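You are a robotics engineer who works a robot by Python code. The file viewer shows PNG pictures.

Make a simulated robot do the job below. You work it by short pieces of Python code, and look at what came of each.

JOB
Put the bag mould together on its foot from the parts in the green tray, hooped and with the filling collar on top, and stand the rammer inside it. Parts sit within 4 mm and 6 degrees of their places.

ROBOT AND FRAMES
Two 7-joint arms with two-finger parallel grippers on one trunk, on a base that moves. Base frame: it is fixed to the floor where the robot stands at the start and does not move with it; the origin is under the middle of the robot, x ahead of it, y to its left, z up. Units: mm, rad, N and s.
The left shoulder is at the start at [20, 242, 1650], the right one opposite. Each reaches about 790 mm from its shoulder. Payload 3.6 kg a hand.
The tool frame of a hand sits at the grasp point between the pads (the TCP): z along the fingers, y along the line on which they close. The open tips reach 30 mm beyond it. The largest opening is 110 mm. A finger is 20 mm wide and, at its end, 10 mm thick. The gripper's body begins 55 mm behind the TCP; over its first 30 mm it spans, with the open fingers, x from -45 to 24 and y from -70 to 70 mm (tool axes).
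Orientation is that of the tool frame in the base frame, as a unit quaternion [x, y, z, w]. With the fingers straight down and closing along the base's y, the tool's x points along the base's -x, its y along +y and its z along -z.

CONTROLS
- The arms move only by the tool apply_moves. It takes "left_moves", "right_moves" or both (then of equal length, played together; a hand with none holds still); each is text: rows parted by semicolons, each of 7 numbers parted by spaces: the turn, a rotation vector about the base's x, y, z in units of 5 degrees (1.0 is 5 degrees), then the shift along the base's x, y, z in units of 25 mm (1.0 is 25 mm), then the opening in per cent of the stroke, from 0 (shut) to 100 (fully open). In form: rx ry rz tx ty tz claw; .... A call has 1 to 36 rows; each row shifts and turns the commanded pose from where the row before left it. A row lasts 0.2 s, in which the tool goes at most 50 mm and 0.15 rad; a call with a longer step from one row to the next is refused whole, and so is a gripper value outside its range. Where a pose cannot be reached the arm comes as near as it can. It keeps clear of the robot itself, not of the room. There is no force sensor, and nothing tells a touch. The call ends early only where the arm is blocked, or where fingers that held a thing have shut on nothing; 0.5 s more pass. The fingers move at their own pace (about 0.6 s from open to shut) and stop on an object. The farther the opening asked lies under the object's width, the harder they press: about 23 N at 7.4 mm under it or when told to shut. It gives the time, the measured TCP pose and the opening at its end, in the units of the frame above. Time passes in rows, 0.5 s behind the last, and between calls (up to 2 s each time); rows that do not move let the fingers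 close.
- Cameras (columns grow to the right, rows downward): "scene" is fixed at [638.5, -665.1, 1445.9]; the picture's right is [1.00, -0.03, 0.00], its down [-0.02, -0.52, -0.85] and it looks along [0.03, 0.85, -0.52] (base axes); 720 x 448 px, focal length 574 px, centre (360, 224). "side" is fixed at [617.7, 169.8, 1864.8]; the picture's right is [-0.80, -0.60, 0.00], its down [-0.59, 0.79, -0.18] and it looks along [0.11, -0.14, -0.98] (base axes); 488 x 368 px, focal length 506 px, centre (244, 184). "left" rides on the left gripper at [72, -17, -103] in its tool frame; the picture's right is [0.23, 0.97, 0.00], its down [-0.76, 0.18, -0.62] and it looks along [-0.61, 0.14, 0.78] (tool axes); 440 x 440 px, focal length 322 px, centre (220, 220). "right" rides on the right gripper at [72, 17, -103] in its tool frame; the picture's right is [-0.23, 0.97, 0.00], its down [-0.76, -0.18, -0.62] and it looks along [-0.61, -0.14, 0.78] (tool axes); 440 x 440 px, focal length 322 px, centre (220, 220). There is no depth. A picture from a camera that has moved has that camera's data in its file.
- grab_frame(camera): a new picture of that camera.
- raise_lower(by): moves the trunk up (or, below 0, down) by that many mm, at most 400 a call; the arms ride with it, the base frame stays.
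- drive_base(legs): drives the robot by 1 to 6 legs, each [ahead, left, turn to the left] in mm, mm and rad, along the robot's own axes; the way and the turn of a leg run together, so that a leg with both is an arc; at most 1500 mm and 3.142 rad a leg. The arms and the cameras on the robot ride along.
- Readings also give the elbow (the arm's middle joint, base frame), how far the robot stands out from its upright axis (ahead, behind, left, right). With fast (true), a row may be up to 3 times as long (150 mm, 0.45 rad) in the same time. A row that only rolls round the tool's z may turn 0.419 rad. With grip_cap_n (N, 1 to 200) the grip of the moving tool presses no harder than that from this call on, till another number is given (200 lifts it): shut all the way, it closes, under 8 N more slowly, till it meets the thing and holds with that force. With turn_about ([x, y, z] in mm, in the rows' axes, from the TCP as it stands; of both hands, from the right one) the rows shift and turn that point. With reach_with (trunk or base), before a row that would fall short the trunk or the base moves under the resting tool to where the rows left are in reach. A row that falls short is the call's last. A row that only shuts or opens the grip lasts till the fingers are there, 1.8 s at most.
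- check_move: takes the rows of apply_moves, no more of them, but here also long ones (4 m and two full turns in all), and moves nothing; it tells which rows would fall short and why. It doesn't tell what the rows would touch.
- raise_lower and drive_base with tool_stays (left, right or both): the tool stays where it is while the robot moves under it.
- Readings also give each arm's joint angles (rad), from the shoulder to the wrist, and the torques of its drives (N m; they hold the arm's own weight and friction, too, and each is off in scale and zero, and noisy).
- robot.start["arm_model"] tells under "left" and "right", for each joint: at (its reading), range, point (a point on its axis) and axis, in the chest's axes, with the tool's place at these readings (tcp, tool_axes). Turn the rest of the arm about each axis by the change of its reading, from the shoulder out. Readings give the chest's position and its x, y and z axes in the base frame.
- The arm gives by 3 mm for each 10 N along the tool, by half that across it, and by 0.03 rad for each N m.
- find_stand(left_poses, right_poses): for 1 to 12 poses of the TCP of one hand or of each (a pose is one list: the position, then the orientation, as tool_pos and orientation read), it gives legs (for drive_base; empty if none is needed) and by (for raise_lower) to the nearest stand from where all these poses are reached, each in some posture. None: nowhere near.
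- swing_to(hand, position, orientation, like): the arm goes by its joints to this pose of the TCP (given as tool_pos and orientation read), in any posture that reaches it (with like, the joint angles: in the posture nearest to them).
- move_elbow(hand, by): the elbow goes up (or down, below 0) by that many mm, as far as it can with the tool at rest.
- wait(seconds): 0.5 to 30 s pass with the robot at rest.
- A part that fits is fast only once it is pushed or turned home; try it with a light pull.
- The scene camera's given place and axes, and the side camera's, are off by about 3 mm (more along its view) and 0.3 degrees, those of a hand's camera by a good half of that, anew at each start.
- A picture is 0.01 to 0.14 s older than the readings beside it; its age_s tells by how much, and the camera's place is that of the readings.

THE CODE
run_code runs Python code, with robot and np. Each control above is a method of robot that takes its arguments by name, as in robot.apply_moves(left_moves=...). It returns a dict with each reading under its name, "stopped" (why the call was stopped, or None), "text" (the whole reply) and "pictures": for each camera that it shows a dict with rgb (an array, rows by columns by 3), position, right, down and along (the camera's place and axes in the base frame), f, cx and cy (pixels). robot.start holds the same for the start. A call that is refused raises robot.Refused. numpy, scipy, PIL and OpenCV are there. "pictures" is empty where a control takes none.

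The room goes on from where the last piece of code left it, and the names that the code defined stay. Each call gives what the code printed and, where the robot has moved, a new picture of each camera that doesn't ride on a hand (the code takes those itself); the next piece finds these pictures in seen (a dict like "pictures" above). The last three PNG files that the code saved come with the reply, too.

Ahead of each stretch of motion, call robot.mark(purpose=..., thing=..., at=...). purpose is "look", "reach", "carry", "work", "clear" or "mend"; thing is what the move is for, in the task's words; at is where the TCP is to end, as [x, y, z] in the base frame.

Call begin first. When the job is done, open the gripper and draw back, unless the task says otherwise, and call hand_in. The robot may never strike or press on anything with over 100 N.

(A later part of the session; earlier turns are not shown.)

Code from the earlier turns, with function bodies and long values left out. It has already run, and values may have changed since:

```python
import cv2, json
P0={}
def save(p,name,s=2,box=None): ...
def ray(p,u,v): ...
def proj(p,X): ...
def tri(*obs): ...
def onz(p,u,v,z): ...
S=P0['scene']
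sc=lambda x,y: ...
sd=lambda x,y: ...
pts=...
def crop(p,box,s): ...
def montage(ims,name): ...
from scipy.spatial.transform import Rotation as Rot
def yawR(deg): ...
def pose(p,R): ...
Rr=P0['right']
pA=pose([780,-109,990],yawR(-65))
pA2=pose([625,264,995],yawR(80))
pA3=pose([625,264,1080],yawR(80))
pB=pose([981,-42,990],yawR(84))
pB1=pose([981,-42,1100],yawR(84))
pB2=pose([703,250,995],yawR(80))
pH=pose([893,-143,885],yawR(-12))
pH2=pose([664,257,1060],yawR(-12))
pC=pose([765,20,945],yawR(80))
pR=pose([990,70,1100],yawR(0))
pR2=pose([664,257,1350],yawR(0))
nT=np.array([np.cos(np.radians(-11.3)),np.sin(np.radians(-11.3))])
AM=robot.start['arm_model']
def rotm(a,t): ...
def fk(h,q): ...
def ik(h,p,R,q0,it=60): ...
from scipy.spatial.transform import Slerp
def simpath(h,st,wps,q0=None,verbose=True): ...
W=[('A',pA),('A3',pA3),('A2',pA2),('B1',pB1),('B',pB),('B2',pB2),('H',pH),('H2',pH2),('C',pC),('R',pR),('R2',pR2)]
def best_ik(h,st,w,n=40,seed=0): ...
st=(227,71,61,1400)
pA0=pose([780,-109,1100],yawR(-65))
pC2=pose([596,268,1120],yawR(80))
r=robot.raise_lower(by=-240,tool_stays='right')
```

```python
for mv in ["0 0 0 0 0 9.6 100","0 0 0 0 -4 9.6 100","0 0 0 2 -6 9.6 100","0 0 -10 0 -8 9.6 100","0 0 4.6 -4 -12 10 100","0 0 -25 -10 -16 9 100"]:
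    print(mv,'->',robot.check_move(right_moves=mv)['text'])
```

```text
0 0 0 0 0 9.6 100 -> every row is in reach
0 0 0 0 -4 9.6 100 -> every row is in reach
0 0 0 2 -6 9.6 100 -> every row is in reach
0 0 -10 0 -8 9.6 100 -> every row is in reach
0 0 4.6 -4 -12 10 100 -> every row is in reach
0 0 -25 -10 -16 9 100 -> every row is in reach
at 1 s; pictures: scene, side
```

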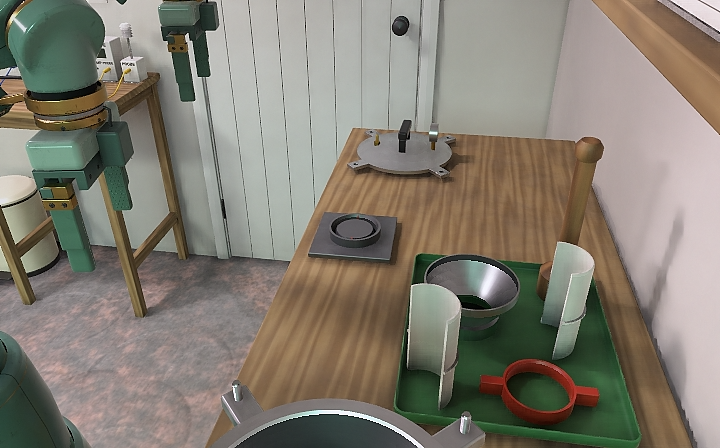

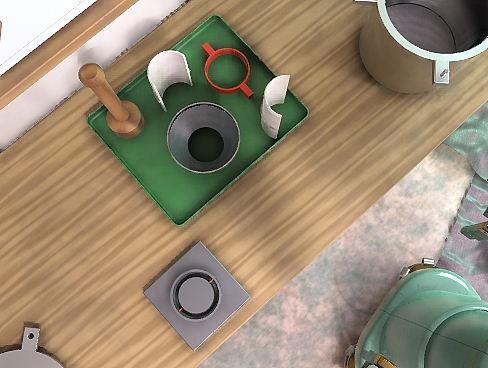

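```python
th=np.radians(61)-0.003
disp=rotm([0,0,1],-0.003)[:2,:2]@np.array([224+5.1,71.0])
V=np.array([[np.sin(th),-(1-np.cos(th))],[1-np.cos(th),np.sin(th)]])/th
a,l=np.linalg.solve(V,disp);print(a,l,th)
robot.mark(purpose="reach",thing="half shell of the bag mould",at=[532,350,1146])
r=robot.drive_base(legs=[[float(a),float(l),float(th)]])
print(r['text'])
```

```text
244.68162556294823 -58.14383032576744 1.061650843716541
time_s: 5.0
left_tool_pos: [236.6, 542.5, 1192.9]
left_orientation: [-0.509, 0.861, 0.0, 0.0]
left_opening: 109.8
left_joint angles: [0.297, 0.131, -0.227, 1.501, 0.969, -2.199, 0.995]
left_joint torques: [10.74, -0.5, 0.8, 5.77, 0.04, 0.1, 0.17]
left_elbow: [48.1, 325.5, 1353.5]
right_tool_pos: [533.1, 343.1, 1145.4]
right_orientation: [-0.51, 0.86, 0.001, 0.0]
right_opening: 110.1
right_joint angles: [0.213, -0.028, -0.312, 1.424, 0.703, -2.005, 0.979]
right_joint torques: [9.16, -1.81, -0.24, 6.78, 0.05, 0.06, 0.0]
right_elbow: [475.8, 59.7, 1346.9]
trunk travel left (down, up): [-758.0, 5.0]
robot x, y, heading: [223.8, 71.1, 1.07]
stands out: [479.0, 319.0, 335.0, 297.0]
chest position: [225.7, 70.2, 1643.6]
chest axes: [[0.4823, 0.876, 0.0009], [-0.876, 0.4823, 0.0003], [-0.0001, -0.0009, 1.0]]
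at 5 s; pictures: scene, side
```

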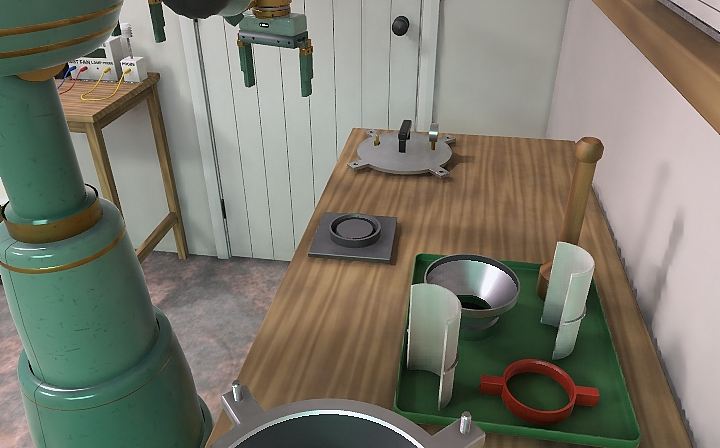

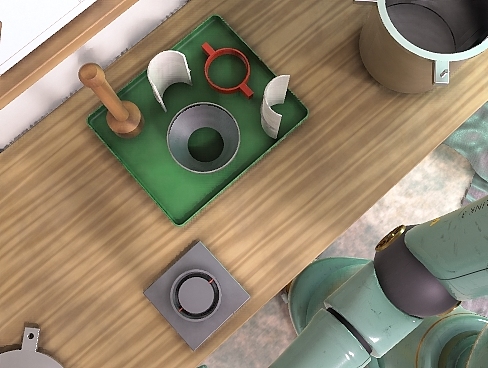

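```python
ST=[dict(read=robot.start,pic=P0)]
def station(r,cams=('scene','side','right')):
    pics={}
    for c in cams:
        g=robot.grab_frame(camera=c);pics[c]=g['pictures'][c]
    ST.append(dict(read=r,pic=pics,g=g));return len(ST)-1
i=station(r,('scene','side','left','right'))
print(ST[i]['g']['text'])
montage([crop(ST[i]['pic']['left'],(0,0,440,440),2),crop(ST[i]['pic']['right'],(0,0,440,440),2)],'a.png')
for mv in ["0 0 4.6 17.9 -15.4 6 100","0 0 0 0 8 0 100","0 0 0 8 0 0 100"]:
    print(mv,'->',robot.check_move(right_moves=mv)['text'])
```

```text
taken
0 0 4.6 17.9 -15.4 6 100 -> every row is in reach
0 0 0 0 8 0 100 -> right hand would fall short: row 1 (row 1: the arm is stretched; short by 63.0 mm and 0.0 rad; the last pose is in reach with the trunk moved by -150.0 mm; with reach_with the robot looks for a place from which the rows are in reach)
0 0 0 8 0 0 100 -> every row is in reach
at 5 s; pictures: scene, side, a.png
```

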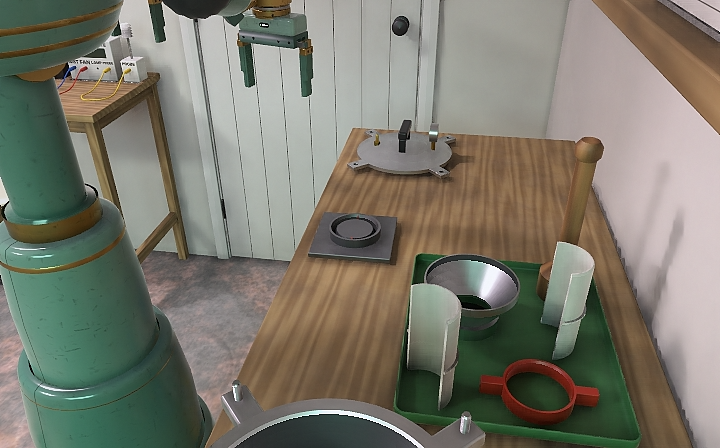

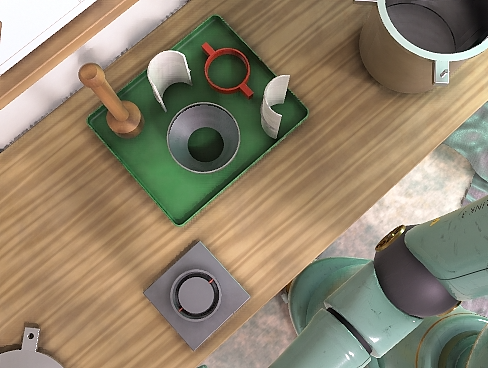

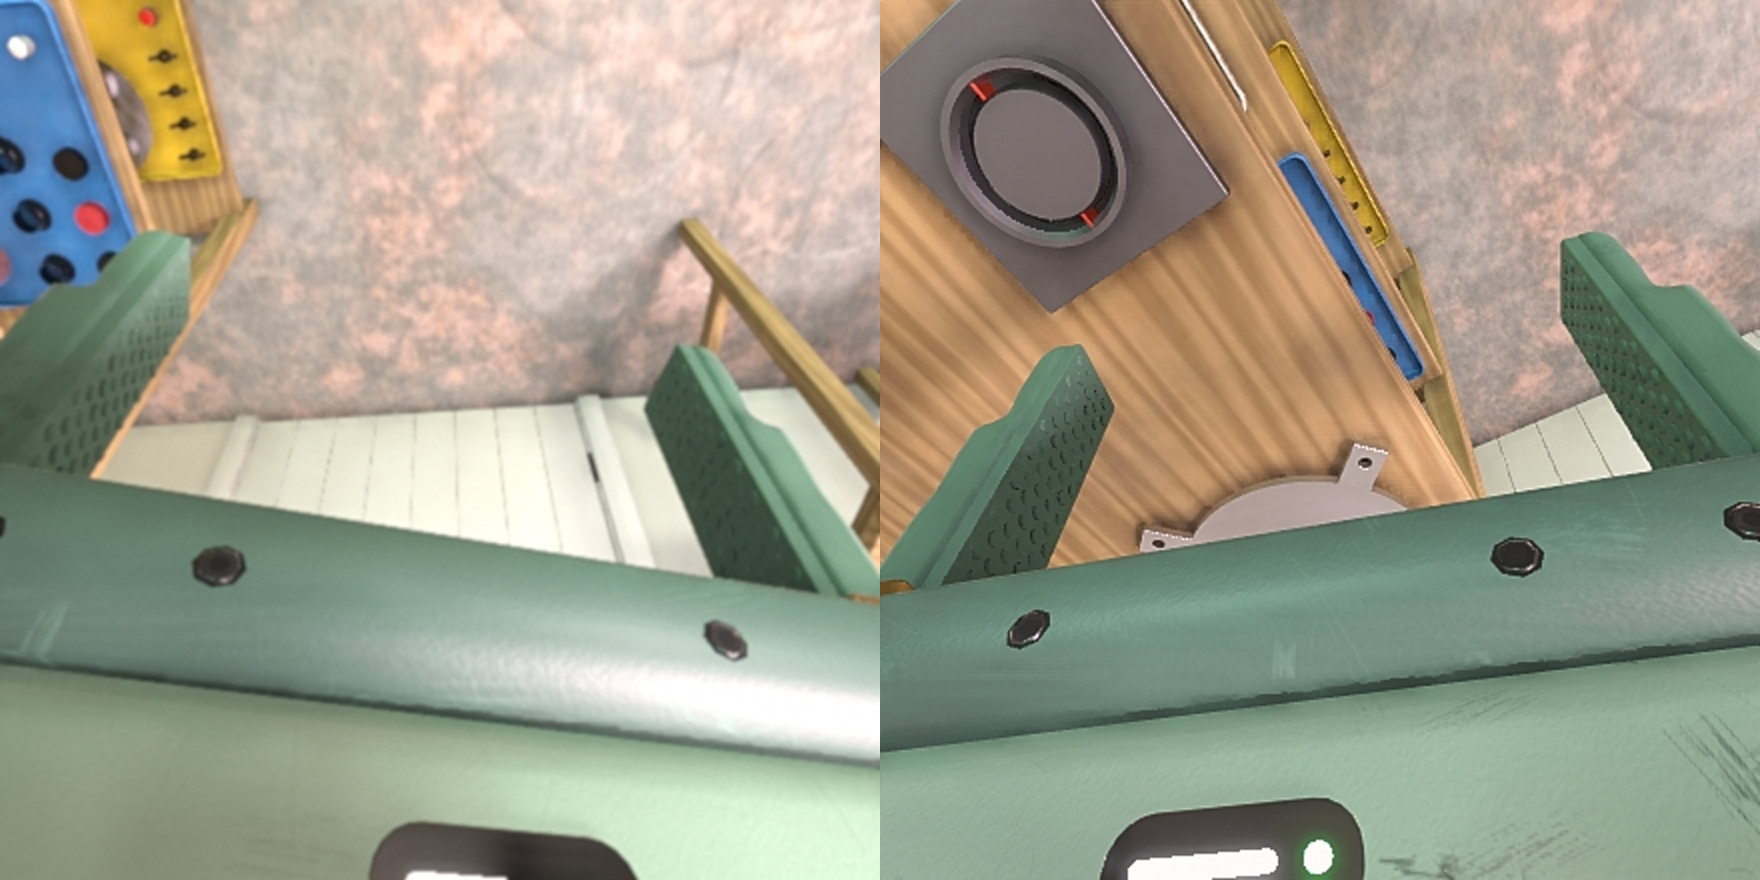

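```python
def tool(rd,h='right'):
    return np.array(rd[h+'_tool_pos']),Rot.from_quat(rd[h+'_orientation']).as_matrix()
def over(p,box,s,curves=(),pts=(),col=(255,255,0)):
    im=crop(p,box,s).copy()
    cols=[(255,255,0),(0,255,255),(255,0,255),(0,255,0),(255,128,0),(80,80,255),(255,255,255)]
    for k,c in enumerate(curves):
        uv=(proj(p,c)-np.array(box[:2]))*s-0.5
        for q in uv:
            if np.all(np.abs(q)<1e4): cv2.circle(im,(int(round(q[0])),int(round(q[1]))),1,cols[k%7],-1)
    for X in pts:
        q=((proj(p,X)-np.array(box[:2]))*s-0.5)[0]
        if np.all(np.abs(q)<1e4): cv2.drawMarker(im,(int(round(q[0])),int(round(q[1]))),(255,0,0),cv2.MARKER_CROSS,9,1)
    return im
def tips(rd,h='right'):
    t,R=tool(rd,h);o=rd[h+'_opening']/2
    return [t+R@np.array([sx*10,sy*(o+d),30]) for sx in(-1,1) for sy in(-1,1) for d in (0,10)]
print(ST[1]['read']['right_orientation'],ST[1]['read']['right_tool_pos'],ST[1]['pic']['right']['along'])
montage([over(ST[1]['pic']['right'],(0,0,180,165),8)],'a.png')
montage([over(ST[1]['pic']['right'],(0,100,440,320),4,pts=tips(ST[1]['read']))],'b.png')
montage([over(ST[1]['pic']['scene'],(225,0,325,110),7,pts=tips(ST[1]['read'])),over(S,(30,160,150,285),7,pts=tips(ST[0]['read']))],'c.png')
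```

```text
[-0.51, 0.86, 0.001, 0.0] [533.1, 343.1, 1145.4] [ 0.4159  0.4634 -0.7825]
at 5 s; pictures: a.png, b.png, c.png
```

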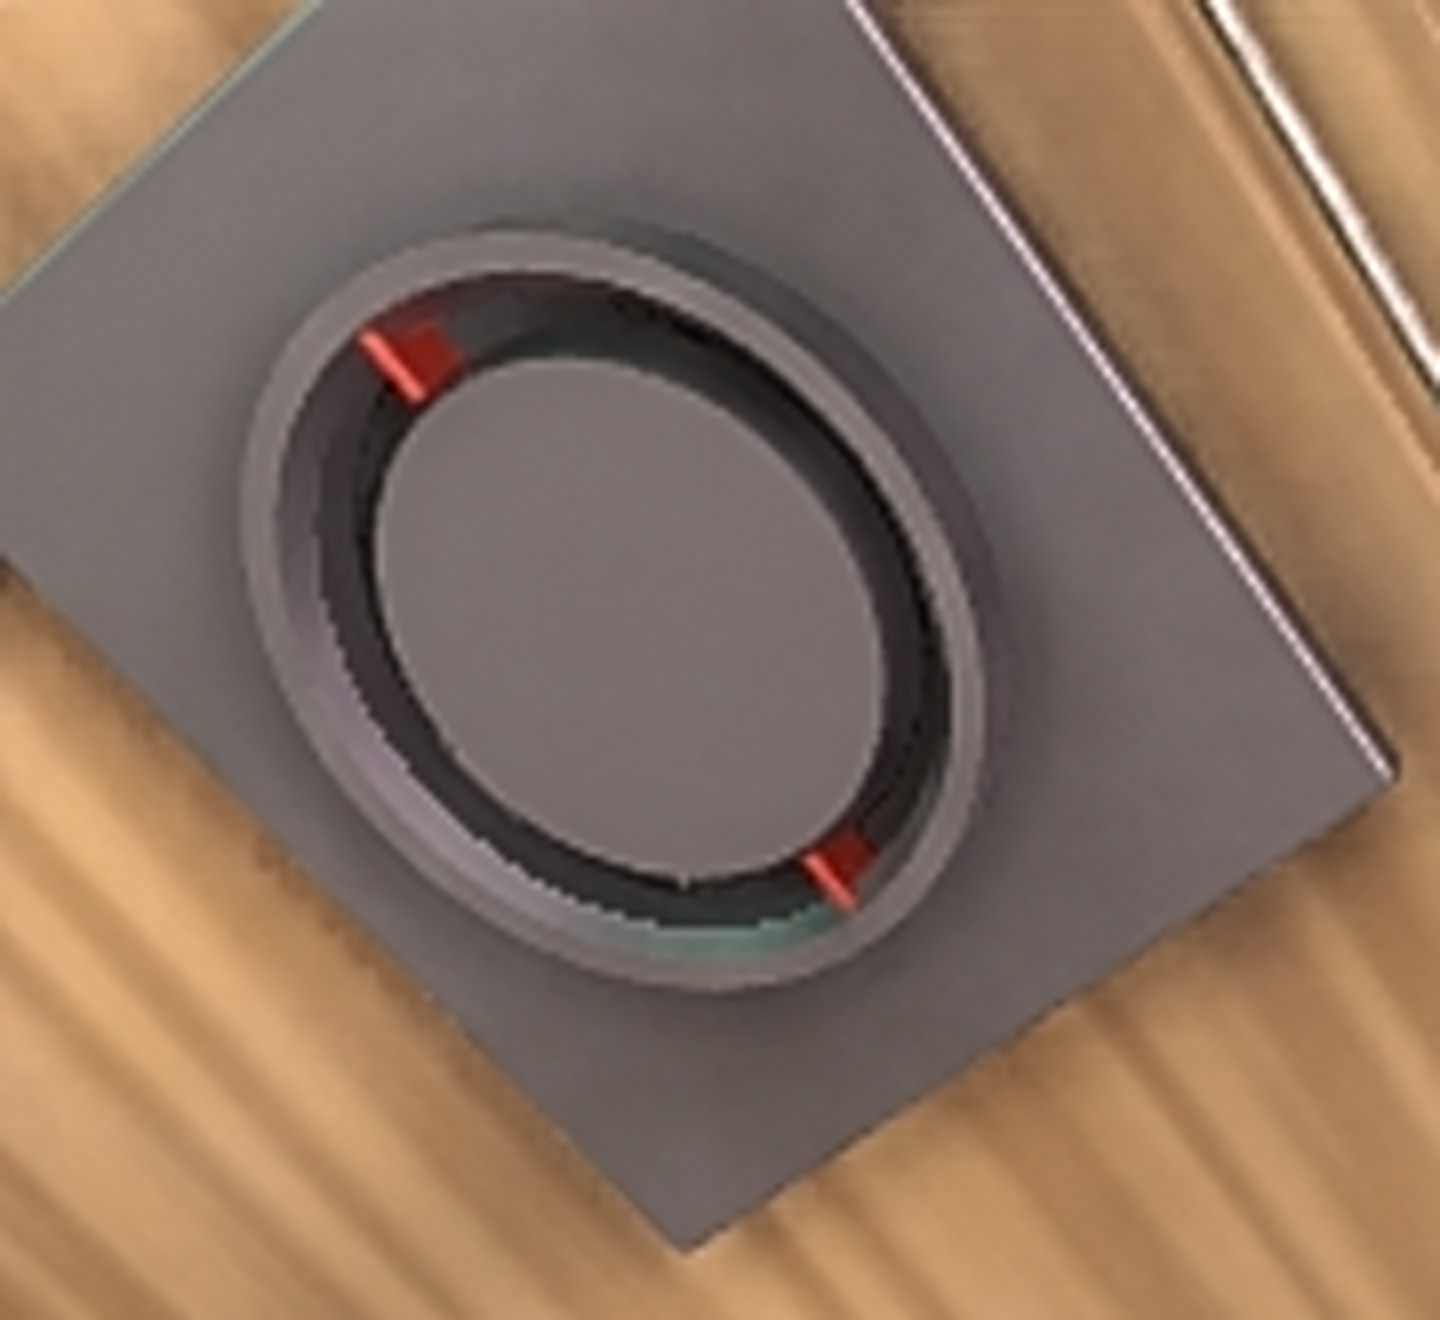

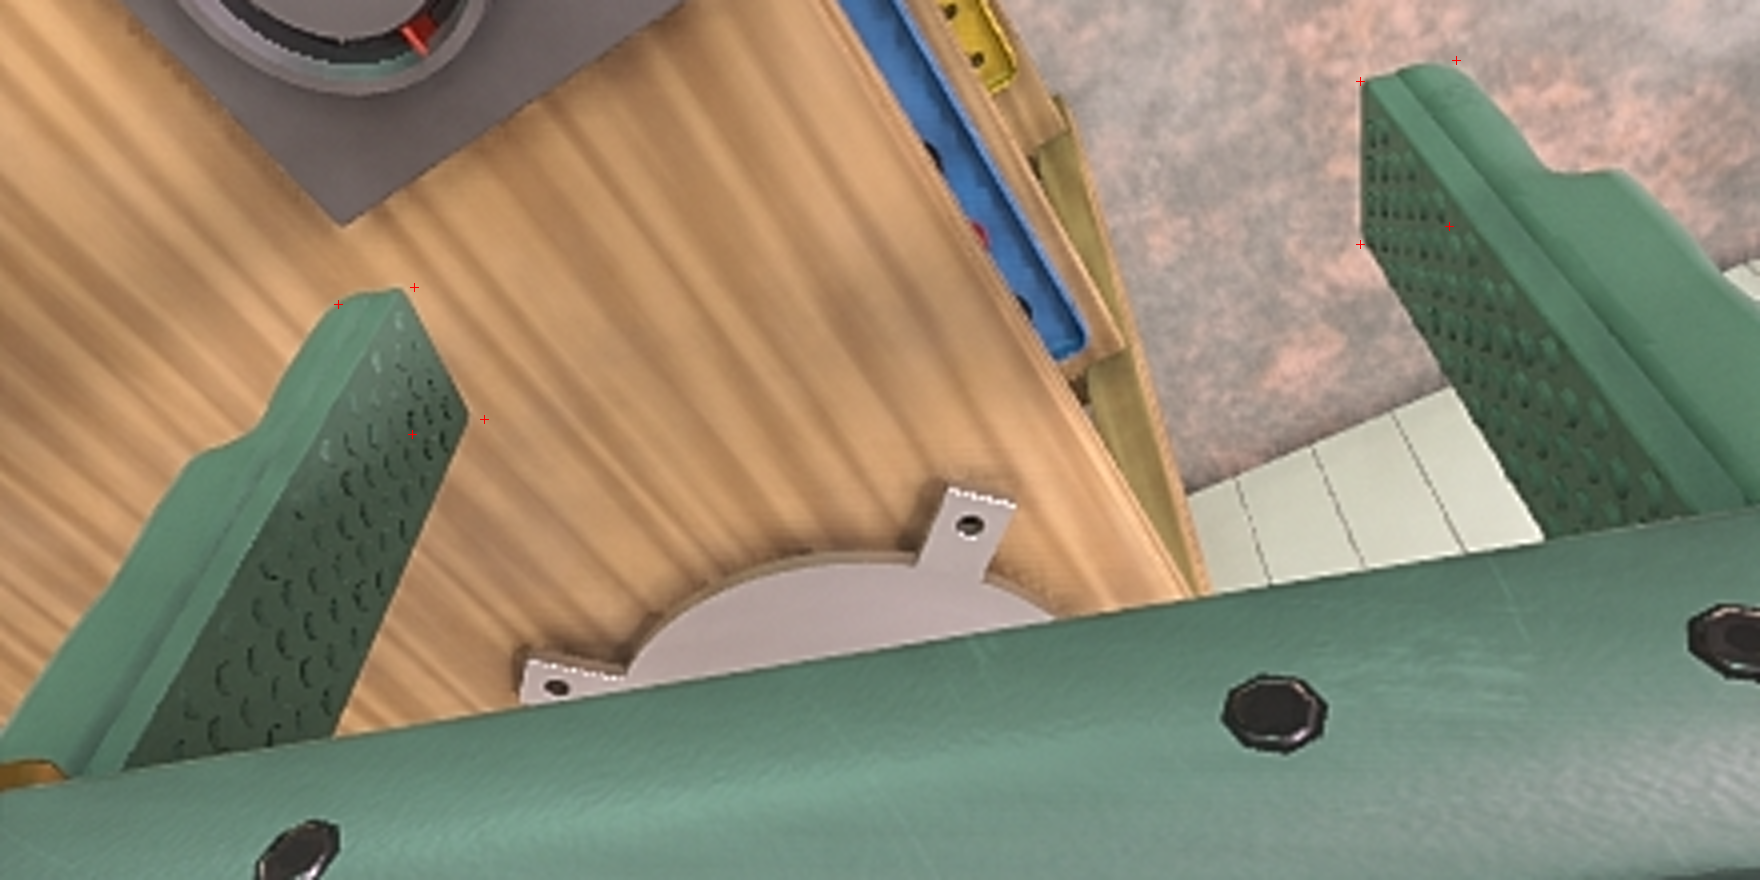

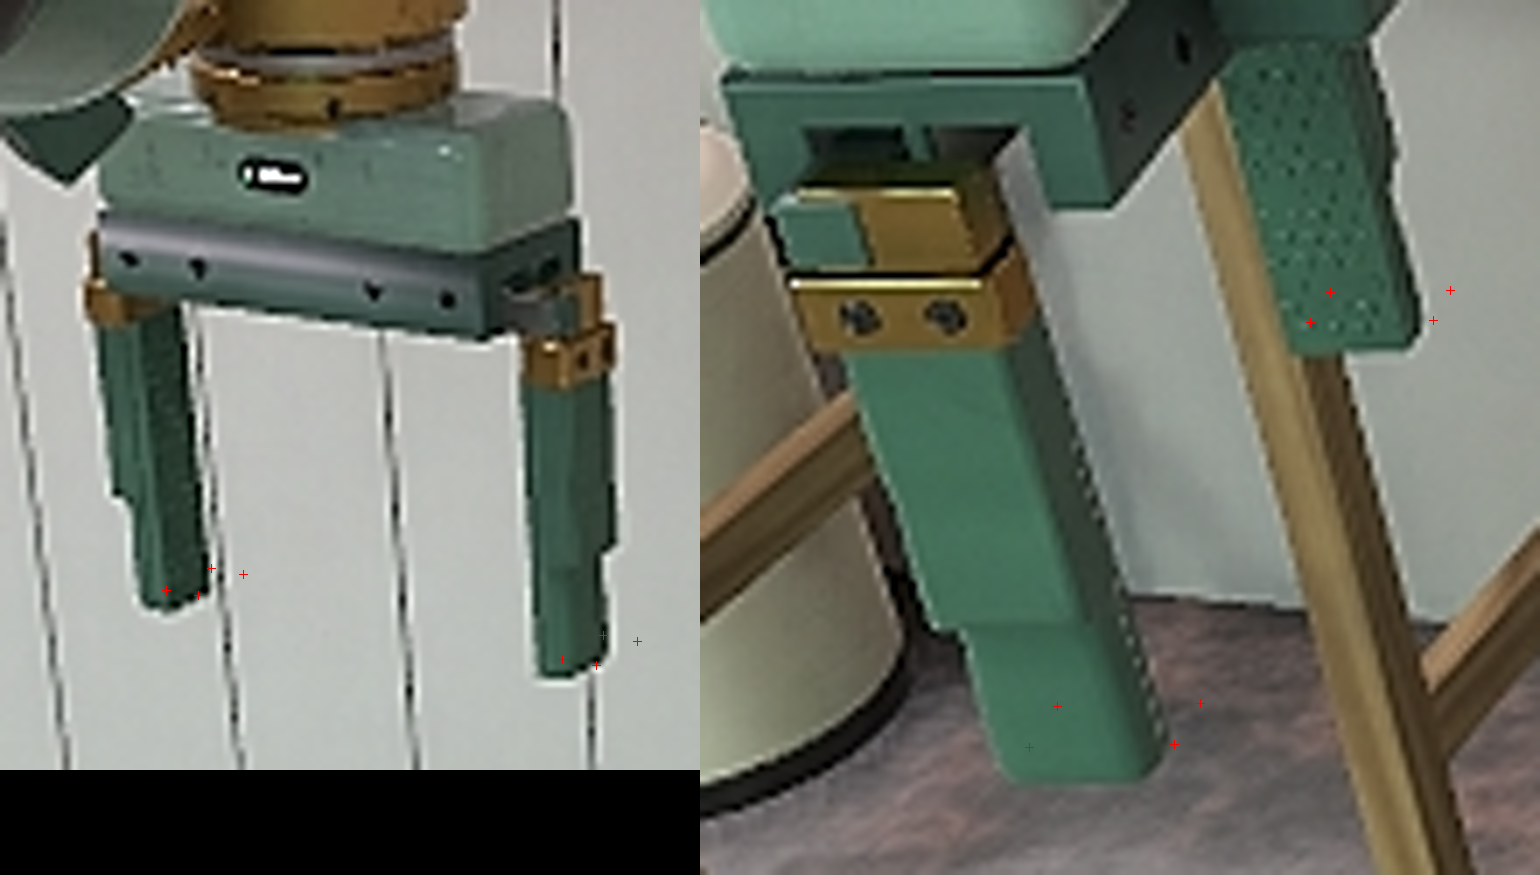

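```python
from scipy.optimize import least_squares
from scipy.ndimage import map_coordinates
PV={};PR={}
def par(n,v,s):
    v=np.atleast_1d(np.array(v,float));PV[n]=v.copy();PR[n]=(v.copy(),np.broadcast_to(np.array(s,float),v.shape).copy())
for c in('scene','side'): par('cam_'+c,np.zeros(6),[3,3,5,.3,.3,.3])
for c in('left','right'): par('cam_'+c,np.zeros(6),[1.7,1.7,2.8,.17,.17,.17])
def needst(i,h):
    if f'n_{h}{i}' not in PV: par(f'n_{h}{i}',np.zeros(6),[.7,.7,.7,.06,.06,.06])
def rv(v): return cv2.Rodrigues(np.radians(np.array(v,float)))[0]
def TL(i,P=None,h='right'):
    P=P or PV;t,R=tool(ST[i]['read'],h);n=P.get(f'n_{h}{i}',np.zeros(6))
    if h in ST[i]['pic']:
        p=ST[i]['pic'][h];C=np.array([p['right'],p['down'],p['along']]).T;R=C@MN[h].T
    return t+n[:3],rv(n[3:])@R
MN={}
for h in('left','right'):
    Ms=[tool(s['read'],h)[1].T@np.array([s['pic'][h][k] for k in('right','down','along')]).T for s in ST]
    MN[h]=Rot.from_matrix(Ms).mean().as_matrix()
def CAM(i,c,P=None):
    P=P or PV;p=ST[i]['pic'][c];C=np.array([p['right'],p['down'],p['along']]).T;d=P['cam_'+c]
    pos=p['position']+C@d[:3];C=C@rv(d[3:])
    if c in('left','right'):
        n=P.get(f'n_{c}{i}',np.zeros(6));t=np.array(ST[i]['read'][c+'_tool_pos']);Rn=rv(n[3:])
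        pos=t+n[:3]+Rn@(pos-t);C=Rn@C
    return dict(rgb=p['rgb'],position=pos,right=C[:,0],down=C[:,1],along=C[:,2],f=p['f'],cx=p['cx'],cy=p['cy'])
PO={};CO={}
def pobs(name,i,c,fn,uv,s=.5):
    if c in('left','right'): needst(i,c)
    PO[(name,i,c)]=(fn,np.array(uv,float),s)
def cobs(name,i,c,fn,w=2.0,s=1.0,sign=0,mask=None,thr=4):
    if c in('left','right'): needst(i,c)
    CO[(name,i,c)]=dict(fn=fn,w=w,s=s,sign=sign,mask=mask,thr=thr,idx=None)
def detect(key,w=None):
    name,i,c=key;o=CO[key];cam=CAM(i,c);uv=proj(cam,o['fn'](PV));w=w or o['w']
    tg=np.gradient(uv,axis=0);tg/=np.linalg.norm(tg,axis=1)[:,None]+1e-9;n=np.c_[tg[:,1],-tg[:,0]]
    ss=np.arange(-w-.75,w+.76,.125);q=uv[:,None]+n[:,None]*ss[None,:,None]
    im=cam['rgb'].astype(float)
    pr=sum(np.stack([map_coordinates(im[...,k],[q[...,1]-.5+a*tg[:,1:2],q[...,0]-.5+a*tg[:,0:1]],order=1,mode='nearest') for k in range(3)],-1) for a in(-1,0,1))/3
    g=pr[:,12:]-pr[:,:-12];sg=ss[6:-6]
    m=np.linalg.norm(g,axis=2)/1.73 if o['sign']==0 else o['sign']*g.mean(2)
    k=m.argmax(1);ok=(k>0)&(k<len(sg)-1)&(m.max(1)>o['thr'])&(uv[:,0]>2)&(uv[:,1]>2)&(uv[:,0]<im.shape[1]-2)&(uv[:,1]<im.shape[0]-2)
    ww=np.clip(m-.7*m.max(1)[:,None],0,None)*(np.abs(sg[None]-sg[k][:,None])<1.1);off=(ww*sg).sum(1)/(ww.sum(1)+1e-9)
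    if o['mask'] is not None: ok&=o['mask'](uv)
    o['idx']=np.where(ok)[0];o['n']=n[ok];o['e']=(uv+n*off[:,None])[ok]
def resid(P,keys=None,split=False):
    cams={};out={}
    def gc(i,c):
        if (i,c) not in cams: cams[(i,c)]=CAM(i,c,P)
        return cams[(i,c)]
    for k,(fn,uv,s) in PO.items():
        if keys is None or keys(k): out[k]=((proj(gc(k[1],k[2]),fn(P))-uv)/s).ravel()
    for k,o in CO.items():
        if (keys is None or keys(k)) and o['idx'] is not None and len(o['idx']):
            e=((proj(gc(k[1],k[2]),o['fn'](P)[o['idx']])-o['e'])*o['n']).sum(1)
            out[k]=np.sign(e)*np.sqrt(np.log1p((e/.6)**2))*.6/o['s']
    return out if split else np.concatenate(list(out.values()))
def solve(free=None,keys=None,redetect=0,dkeys=None):
    free=free or list(PV)
    for it in range(max(1,redetect)):
        if redetect:
            for k in CO:
                f=dkeys or keys
                if f is None or f(k): detect(k)
        x0=np.concatenate([PV[n] for n in free]);sz=np.cumsum([0]+[len(PV[n]) for n in free])
        m=np.concatenate([PR[n][0] for n in free]);s=np.concatenate([PR[n][1] for n in free])
        def un(x):
            P=dict(PV)
            for j,n in enumerate(free):P[n]=x[sz[j]:sz[j+1]]
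            return P
        R=least_squares(lambda d:np.r_[resid(un(x0+d),keys),(x0+d-m)/s],np.zeros(len(x0)),diff_step=None,x_scale=np.minimum(s,3),max_nfev=12)
        PV.update(un(x0+R.x))
    sd_=np.sqrt(np.diag(np.linalg.inv(R.jac.T@R.jac)))
    return {n:sd_[sz[j]:sz[j+1]] for j,n in enumerate(free)}
def show(sd_,names=None):
    for n in names or sd_: print(n,np.round(PV[n],2).tolist(),'+-',np.round(sd_[n],2).tolist())
# foot: x,y,z(plate top),yaw ; dims
par('foot',[668,257,856,-10.5],20)
par('fd',[74,50,45.5,18,34.5,15,42,11],5) # half, Rout, Rin, h, Rplug, hplug, Rlow, hlow
def FT(P,loc):
    f=P['foot'];return np.atleast_2d(loc)@rv([0,0,f[3]]).T+f[:3]
def circ(r,z,a0=0,a1=360,n=60):
    a=np.radians(np.linspace(a0,a1,n));return np.c_[r*np.cos(a),r*np.sin(a),np.full(n,z)]
cs={'c1':(-1,-1),'c2':(1,-1),'c3':(1,1),'c4':(-1,1)}
def fc(k): return lambda P:FT(P,[cs[k][0]*P['fd'][0],cs[k][1]*P['fd'][0],0])
Z=lambda b,s:(lambda x,y:(b[0]+x/s,b[1]+y/s))
z1=Z((300,200),12);z2=Z((135,235),7);z3=Z((150-120,140),7);z4=Z((0,0),8)
for k,uv in dict(c1=z1(101,639),c2=z1(1078,717),c3=z1(1163,207),c4=z1(288,146)).items():pobs(k,0,'scene',fc(k),uv)
for k,uv in dict(c1=z2(807,433),c2=z2(455,40),c3=z2(62,408),c4=z2(414,812)).items():pobs(k,0,'side',fc(k),uv)
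for k,uv in dict(c1=z3(1066,88),c2=z3(873,579),c3=z3(1407,748),c4=z3(1672,320)).items():pobs(k,0,'left',fc(k),uv)
for k,uv in dict(c3=z4(686,1256),c4=z4(1394,779)).items():pobs(k,1,'right',fc(k),uv)
def tp(i,sx,sy,d=0,h='right'):
    needst(i,h)
    def f(P):
        t,R=TL(i,P,h);return t+R@np.array([sx*10,sy*(ST[i]['read'][h+'_opening']/2+d),30])
    return f
z5=Z((0,100),4)
for (sx,sy),uv in {(1,-1):z5(402,287),(-1,-1):z5(470,416),(1,1):z5(1361,80),(-1,1):z5(1361,243)}.items(): pobs(f'tip{sx}{sy}',1,'right',tp(1,sx,sy),uv,.7)
z6=Z((30-100,160),7);z7=Z((225,0),7)
pobs('tA',0,'scene',tp(0,0,-1,10),z6(1078,783),.8);pobs('tB',0,'scene',tp(0,0,1,0),z6(1352,352),.8)
pobs('tA',1,'scene',tp(1,1,1,5),z7(153,610),.8);pobs('tB',1,'scene',tp(1,1,-1,5),z7(552,678),.8)
for k in ['A top1','A top2','A bot1','A bot2','B top2','B bot1','B bot2','hoop earL1','hoop earR','hoop earR2','key near','key far']:
    v=pts[k];par(k,tri(*v)[0],50)
    pobs(k,0,'scene',lambda P,k=k:P[k],v[0][1:],.8);pobs(k,0,'side',lambda P,k=k:P[k],v[1][1:],.8)
pobs('key near',1,'right',lambda P:P['key near'],z4(392,368),.6);pobs('key far',1,'right',lambda P:P['key far'],z4(831,881),.6)
par('pin',[545,-303,1061],50);pobs('pin',0,'scene',lambda P:P['pin'],(236,383),1);pobs('pin',0,'side',lambda P:P['pin'],(446,71),1)
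sd_=solve();show(sd_)
for (i,c) in [(0,'scene'),(0,'side'),(0,'left'),(1,'right')]:
    cobs('Rout',i,c,lambda P:FT(P,circ(P['fd'][1],P['fd'][3])),1.5)
    cobs('Rin',i,c,lambda P:FT(P,circ(P['fd'][2],P['fd'][3])),1.5)
    cobs('Rplug',i,c,lambda P:FT(P,circ(P['fd'][4],P['fd'][5])),1.5)
def footcurves():
    d=PV['fd'];h=d[0]
    sq=np.vstack([np.linspace([a*h,b*h,0],[c*h,e*h,0],30) for (a,b),(c,e) in zip(list(cs.values()),list(cs.values())[1:]+[cs['c1']])])
    return [FT(PV,x) for x in (circ(d[1],d[3]),circ(d[2],d[3]),circ(d[4],d[5]),circ(d[6],d[7]),circ(d[1],0),sq)]
montage([over(CAM(1,'right'),(0,0,180,165),6,footcurves()),over(CAM(0,'scene'),(300,200,410,275),7,footcurves())],'a.png')
```

```text
cam_scene [2.34, -2.93, -0.63, 0.03, 0.15, 0.31] +- [2.09, 1.86, 2.59, 0.13, 0.12, 0.15]
cam_side [1.29, 1.15, -1.94, -0.04, -0.02, 0.2] +- [2.53, 2.55, 2.86, 0.15, 0.16, 0.14]
cam_left [0.83, 0.83, 1.34, -0.08, 0.07, 0.03] +- [1.33, 1.32, 2.09, 0.13, 0.13, 0.15]
cam_right [0.8, -0.11, 2.07, 0.03, 0.0, -0.06] +- [0.48, 0.43, 0.43, 0.15, 0.15, 0.11]
foot [665.36, 258.29, 859.39, -10.17] +- [1.09, 1.04, 1.52, 0.17]
fd [74.04, 50.0, 45.5, 18.0, 34.5, 15.0, 42.0, 11.0] +- [0.28, 5.0, 5.0, 5.0, 5.0, 5.0, 5.0, 5.0]
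n_left0 [0.13, 0.17, 0.02, 0.01, -0.01, 0.0] +- [0.68, 0.68, 0.69, 0.06, 0.06, 0.06]
n_right1 [-0.4, -0.17, 0.07, -0.01, 0.01, -0.01] +- [0.65, 0.67, 0.66, 0.06, 0.06, 0.06]
n_right0 [0.24, -0.09, -0.27, -0.0, -0.0, -0.0] +- [0.65, 0.68, 0.66, 0.06, 0.06, 0.06]
A top1 [727.56, -90.92, 1004.15] +- [1.46, 1.76, 1.89]
A top2 [761.03, -160.67, 1002.04] +- [1.57, 1.82, 1.99]
A bot1 [728.53, -88.87, 857.2] +- [1.6, 1.89, 2.43]
A bot2 [761.22, -161.53, 856.01] +- [1.7, 1.93, 2.53]
B top2 [937.27, -77.52, 1003.92] +- [2.0, 1.86, 2.17]
B bot1 [945.94, 0.96, 855.18] +- [2.14, 1.99, 2.7]
B bot2 [938.46, -77.32, 854.15] +- [2.16, 1.99, 2.71]
hoop earL1 [822.13, -122.02, 874.05] +- [1.82, 1.92, 2.49]
hoop earR [967.81, -152.42, 876.08] +- [2.29, 2.0, 2.71]
hoop earR2 [964.48, -165.12, 876.85] +- [2.29, 2.0, 2.71]
key near [658.44, 219.69, 876.82] +- [1.23, 1.07, 1.9]
key far [672.97, 297.12, 874.3] +- [1.35, 1.16, 2.12]
pin [544.36, -300.79, 1063.61] +- [1.38, 1.97, 2.05]
at 5 s; pictures: a.png
```

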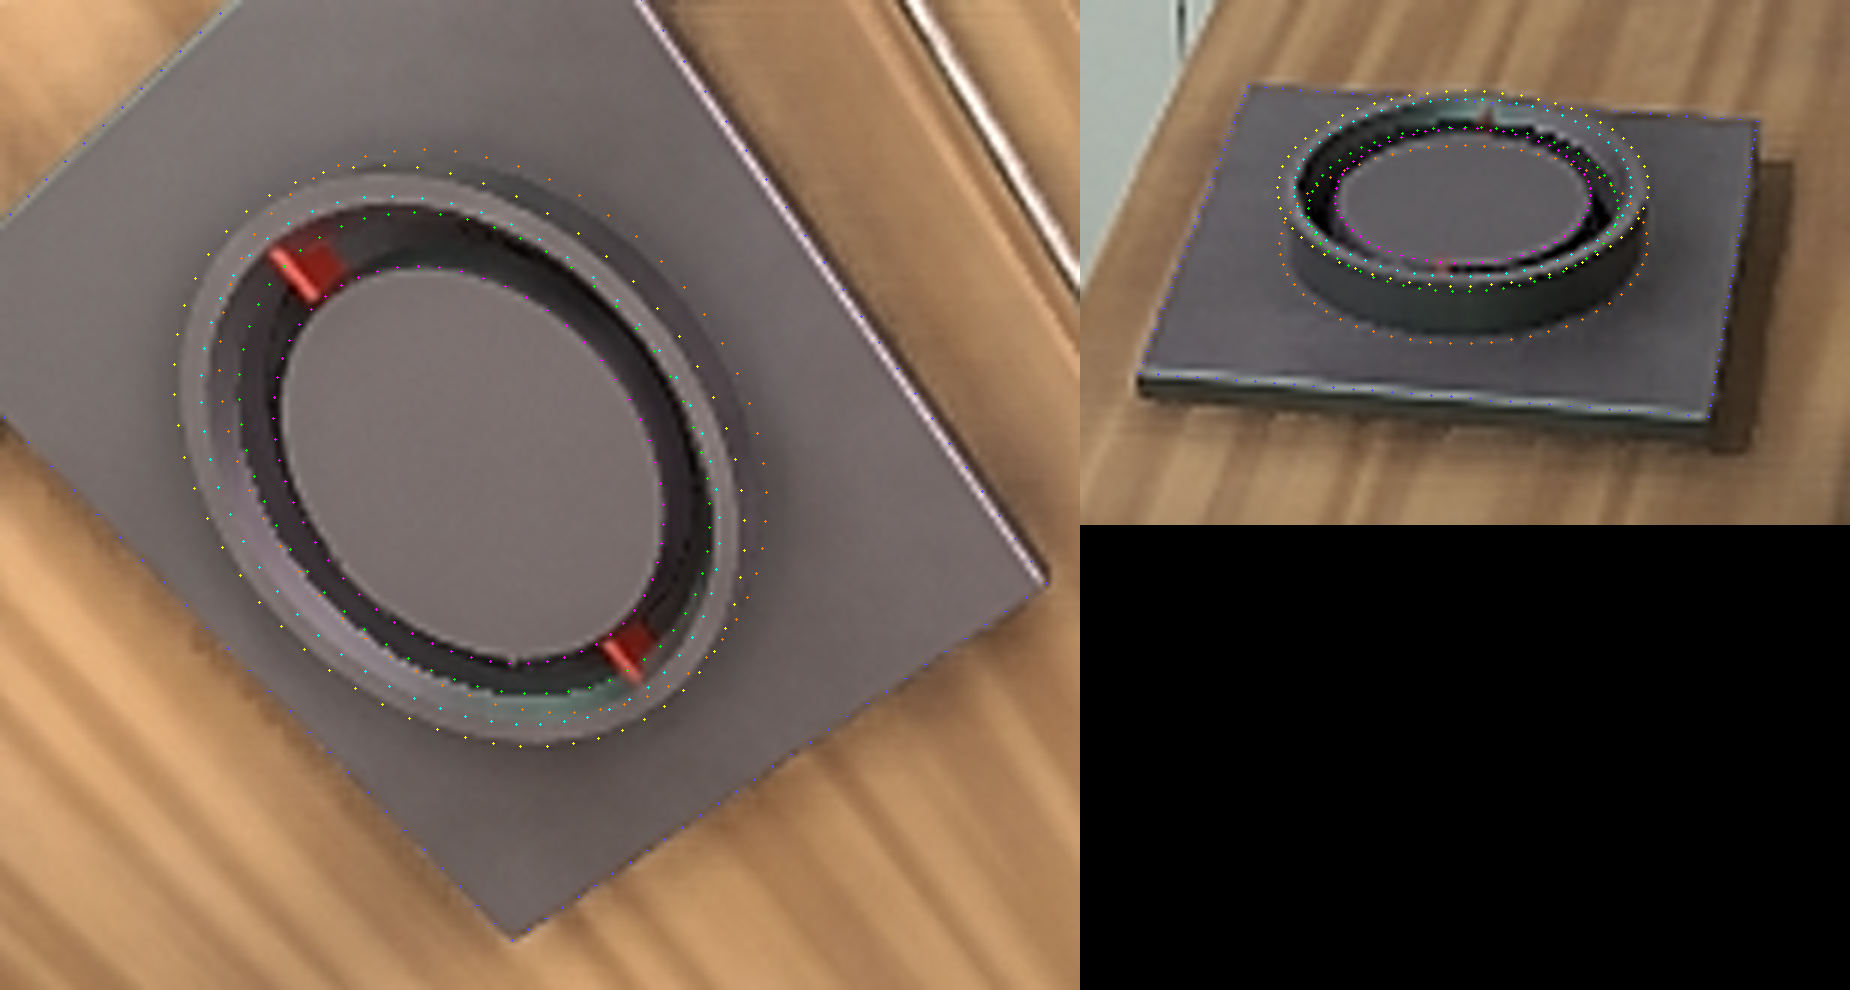

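```python
PV['fd'][:]=[74,48.5,44.5,18,34.5,14,41.5,11]
cobs('Rlow',1,'right',lambda P:FT(P,circ(P['fd'][6],P['fd'][7],-70,80,30)),1.5)
cobs('Rlow',0,'scene',lambda P:FT(P,circ(P['fd'][6],P['fd'][7],20,120,20)),1.5)
par('A',[744.5,-125.5,854,25],20);par('B',[942,-38,854,-6],20);par('shd',[38,41,150],5)
def OB(P,n,loc):
    f=P[n];return np.atleast_2d(loc)@rv([0,0,f[3]]).T+f[:3]
def shc(P,sg,top): return [1.5,sg*(P['shd'][0]+P['shd'][1])/2,top*P['shd'][2]]
for k in ['A top1','A top2','A bot1','A bot2','B top2','B bot1','B bot2']:
    del PV[k]
    for c in('scene','side'):
        PO[(k,0,c)]=(lambda P,k=k:OB(P,k[0],shc(P,1 if k[-1]=='1' else -1,'top' in k)),)+PO[(k,0,c)][1:]
pobs('B top1',0,'scene',lambda P:OB(P,'B',shc(P,1,1)),pts['B top1'][0][1:],.8)
par('C',[832,11,854,0],[20,20,20,.01]);par('cd',[69,66,74,63,35,26],8) # Rout,Rin,h,hlip,rthroat,hthroat
par('H',[893,-143.5,854,-11.8],20);par('hd',[47,44,22],8)
par('Rm',[990,70,854,0],[20,20,20,.01])
sd_=solve(redetect=2);show(sd_,['foot','fd','A','B','shd','cam_right'])
def line(a,b,n=30): return np.linspace(a,b,n)
def shellloc(P=None):
    d=(P or PV)['shd'];return [circ(d[0],d[2],-88,88,40),circ(d[1],d[2],-88,88,40),circ(d[0],0,-88,88,40),circ(d[1],0,-88,88,40),
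      np.vstack([line([1.5,s*r,0],[1.5,s*r,d[2]]) for s in(-1,1) for r in d[:2]]),circ(d[1]+3.5,70,-88,88,30)]
def collarloc(): d=PV['cd'];return [circ(d[0],d[2]),circ(d[1],d[2]),circ(d[1],d[3]),circ(d[4],d[5]),circ(47,0),circ(47,22)]
def hooploc(): d=PV['hd'];return [circ(d[0],d[2]),circ(d[1],d[2]),circ(d[0],0),circ(d[1],0),np.vstack([line([s*47,t*7,20],[s*74,t*7,20],8) for s in(-1,1) for t in(-1,1)])]
def ramloc(): return [circ(34,0),circ(34,40),circ(15,55),circ(15,240),circ(20,260),circ(12,275)]
allc=lambda:[OB(PV,n,x) for n,l in[('A',shellloc()),('B',shellloc()),('C',collarloc()),('H',hooploc()),('Rm',ramloc())] for x in l]
montage([over(CAM(0,'scene'),(395,130,615,430),6,allc())],'a.png')
montage([over(CAM(0,'side'),(70,30,305,185),8,allc())],'b.png')
```

```text
foot [665.49, 258.08, 858.85, -10.18] +- [0.99, 0.94, 1.42, 0.16]
fd [74.03, 48.89, 44.47, 18.8, 34.25, 13.4, 41.52, 13.38] +- [0.27, 0.18, 0.17, 0.48, 0.15, 0.5, 0.52, 1.0]
A [743.16, -126.27, 855.62, 24.61] +- [1.31, 1.4, 1.78, 0.68]
B [940.24, -38.37, 854.79, -5.64] +- [1.78, 1.52, 2.0, 0.73]
shd [37.96, 40.96, 147.28] +- [3.56, 3.56, 1.11]
cam_right [0.87, -0.01, 1.99, 0.07, -0.02, -0.06] +- [0.46, 0.41, 0.43, 0.14, 0.14, 0.11]
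at 5 s; pictures: a.png, b.png
```

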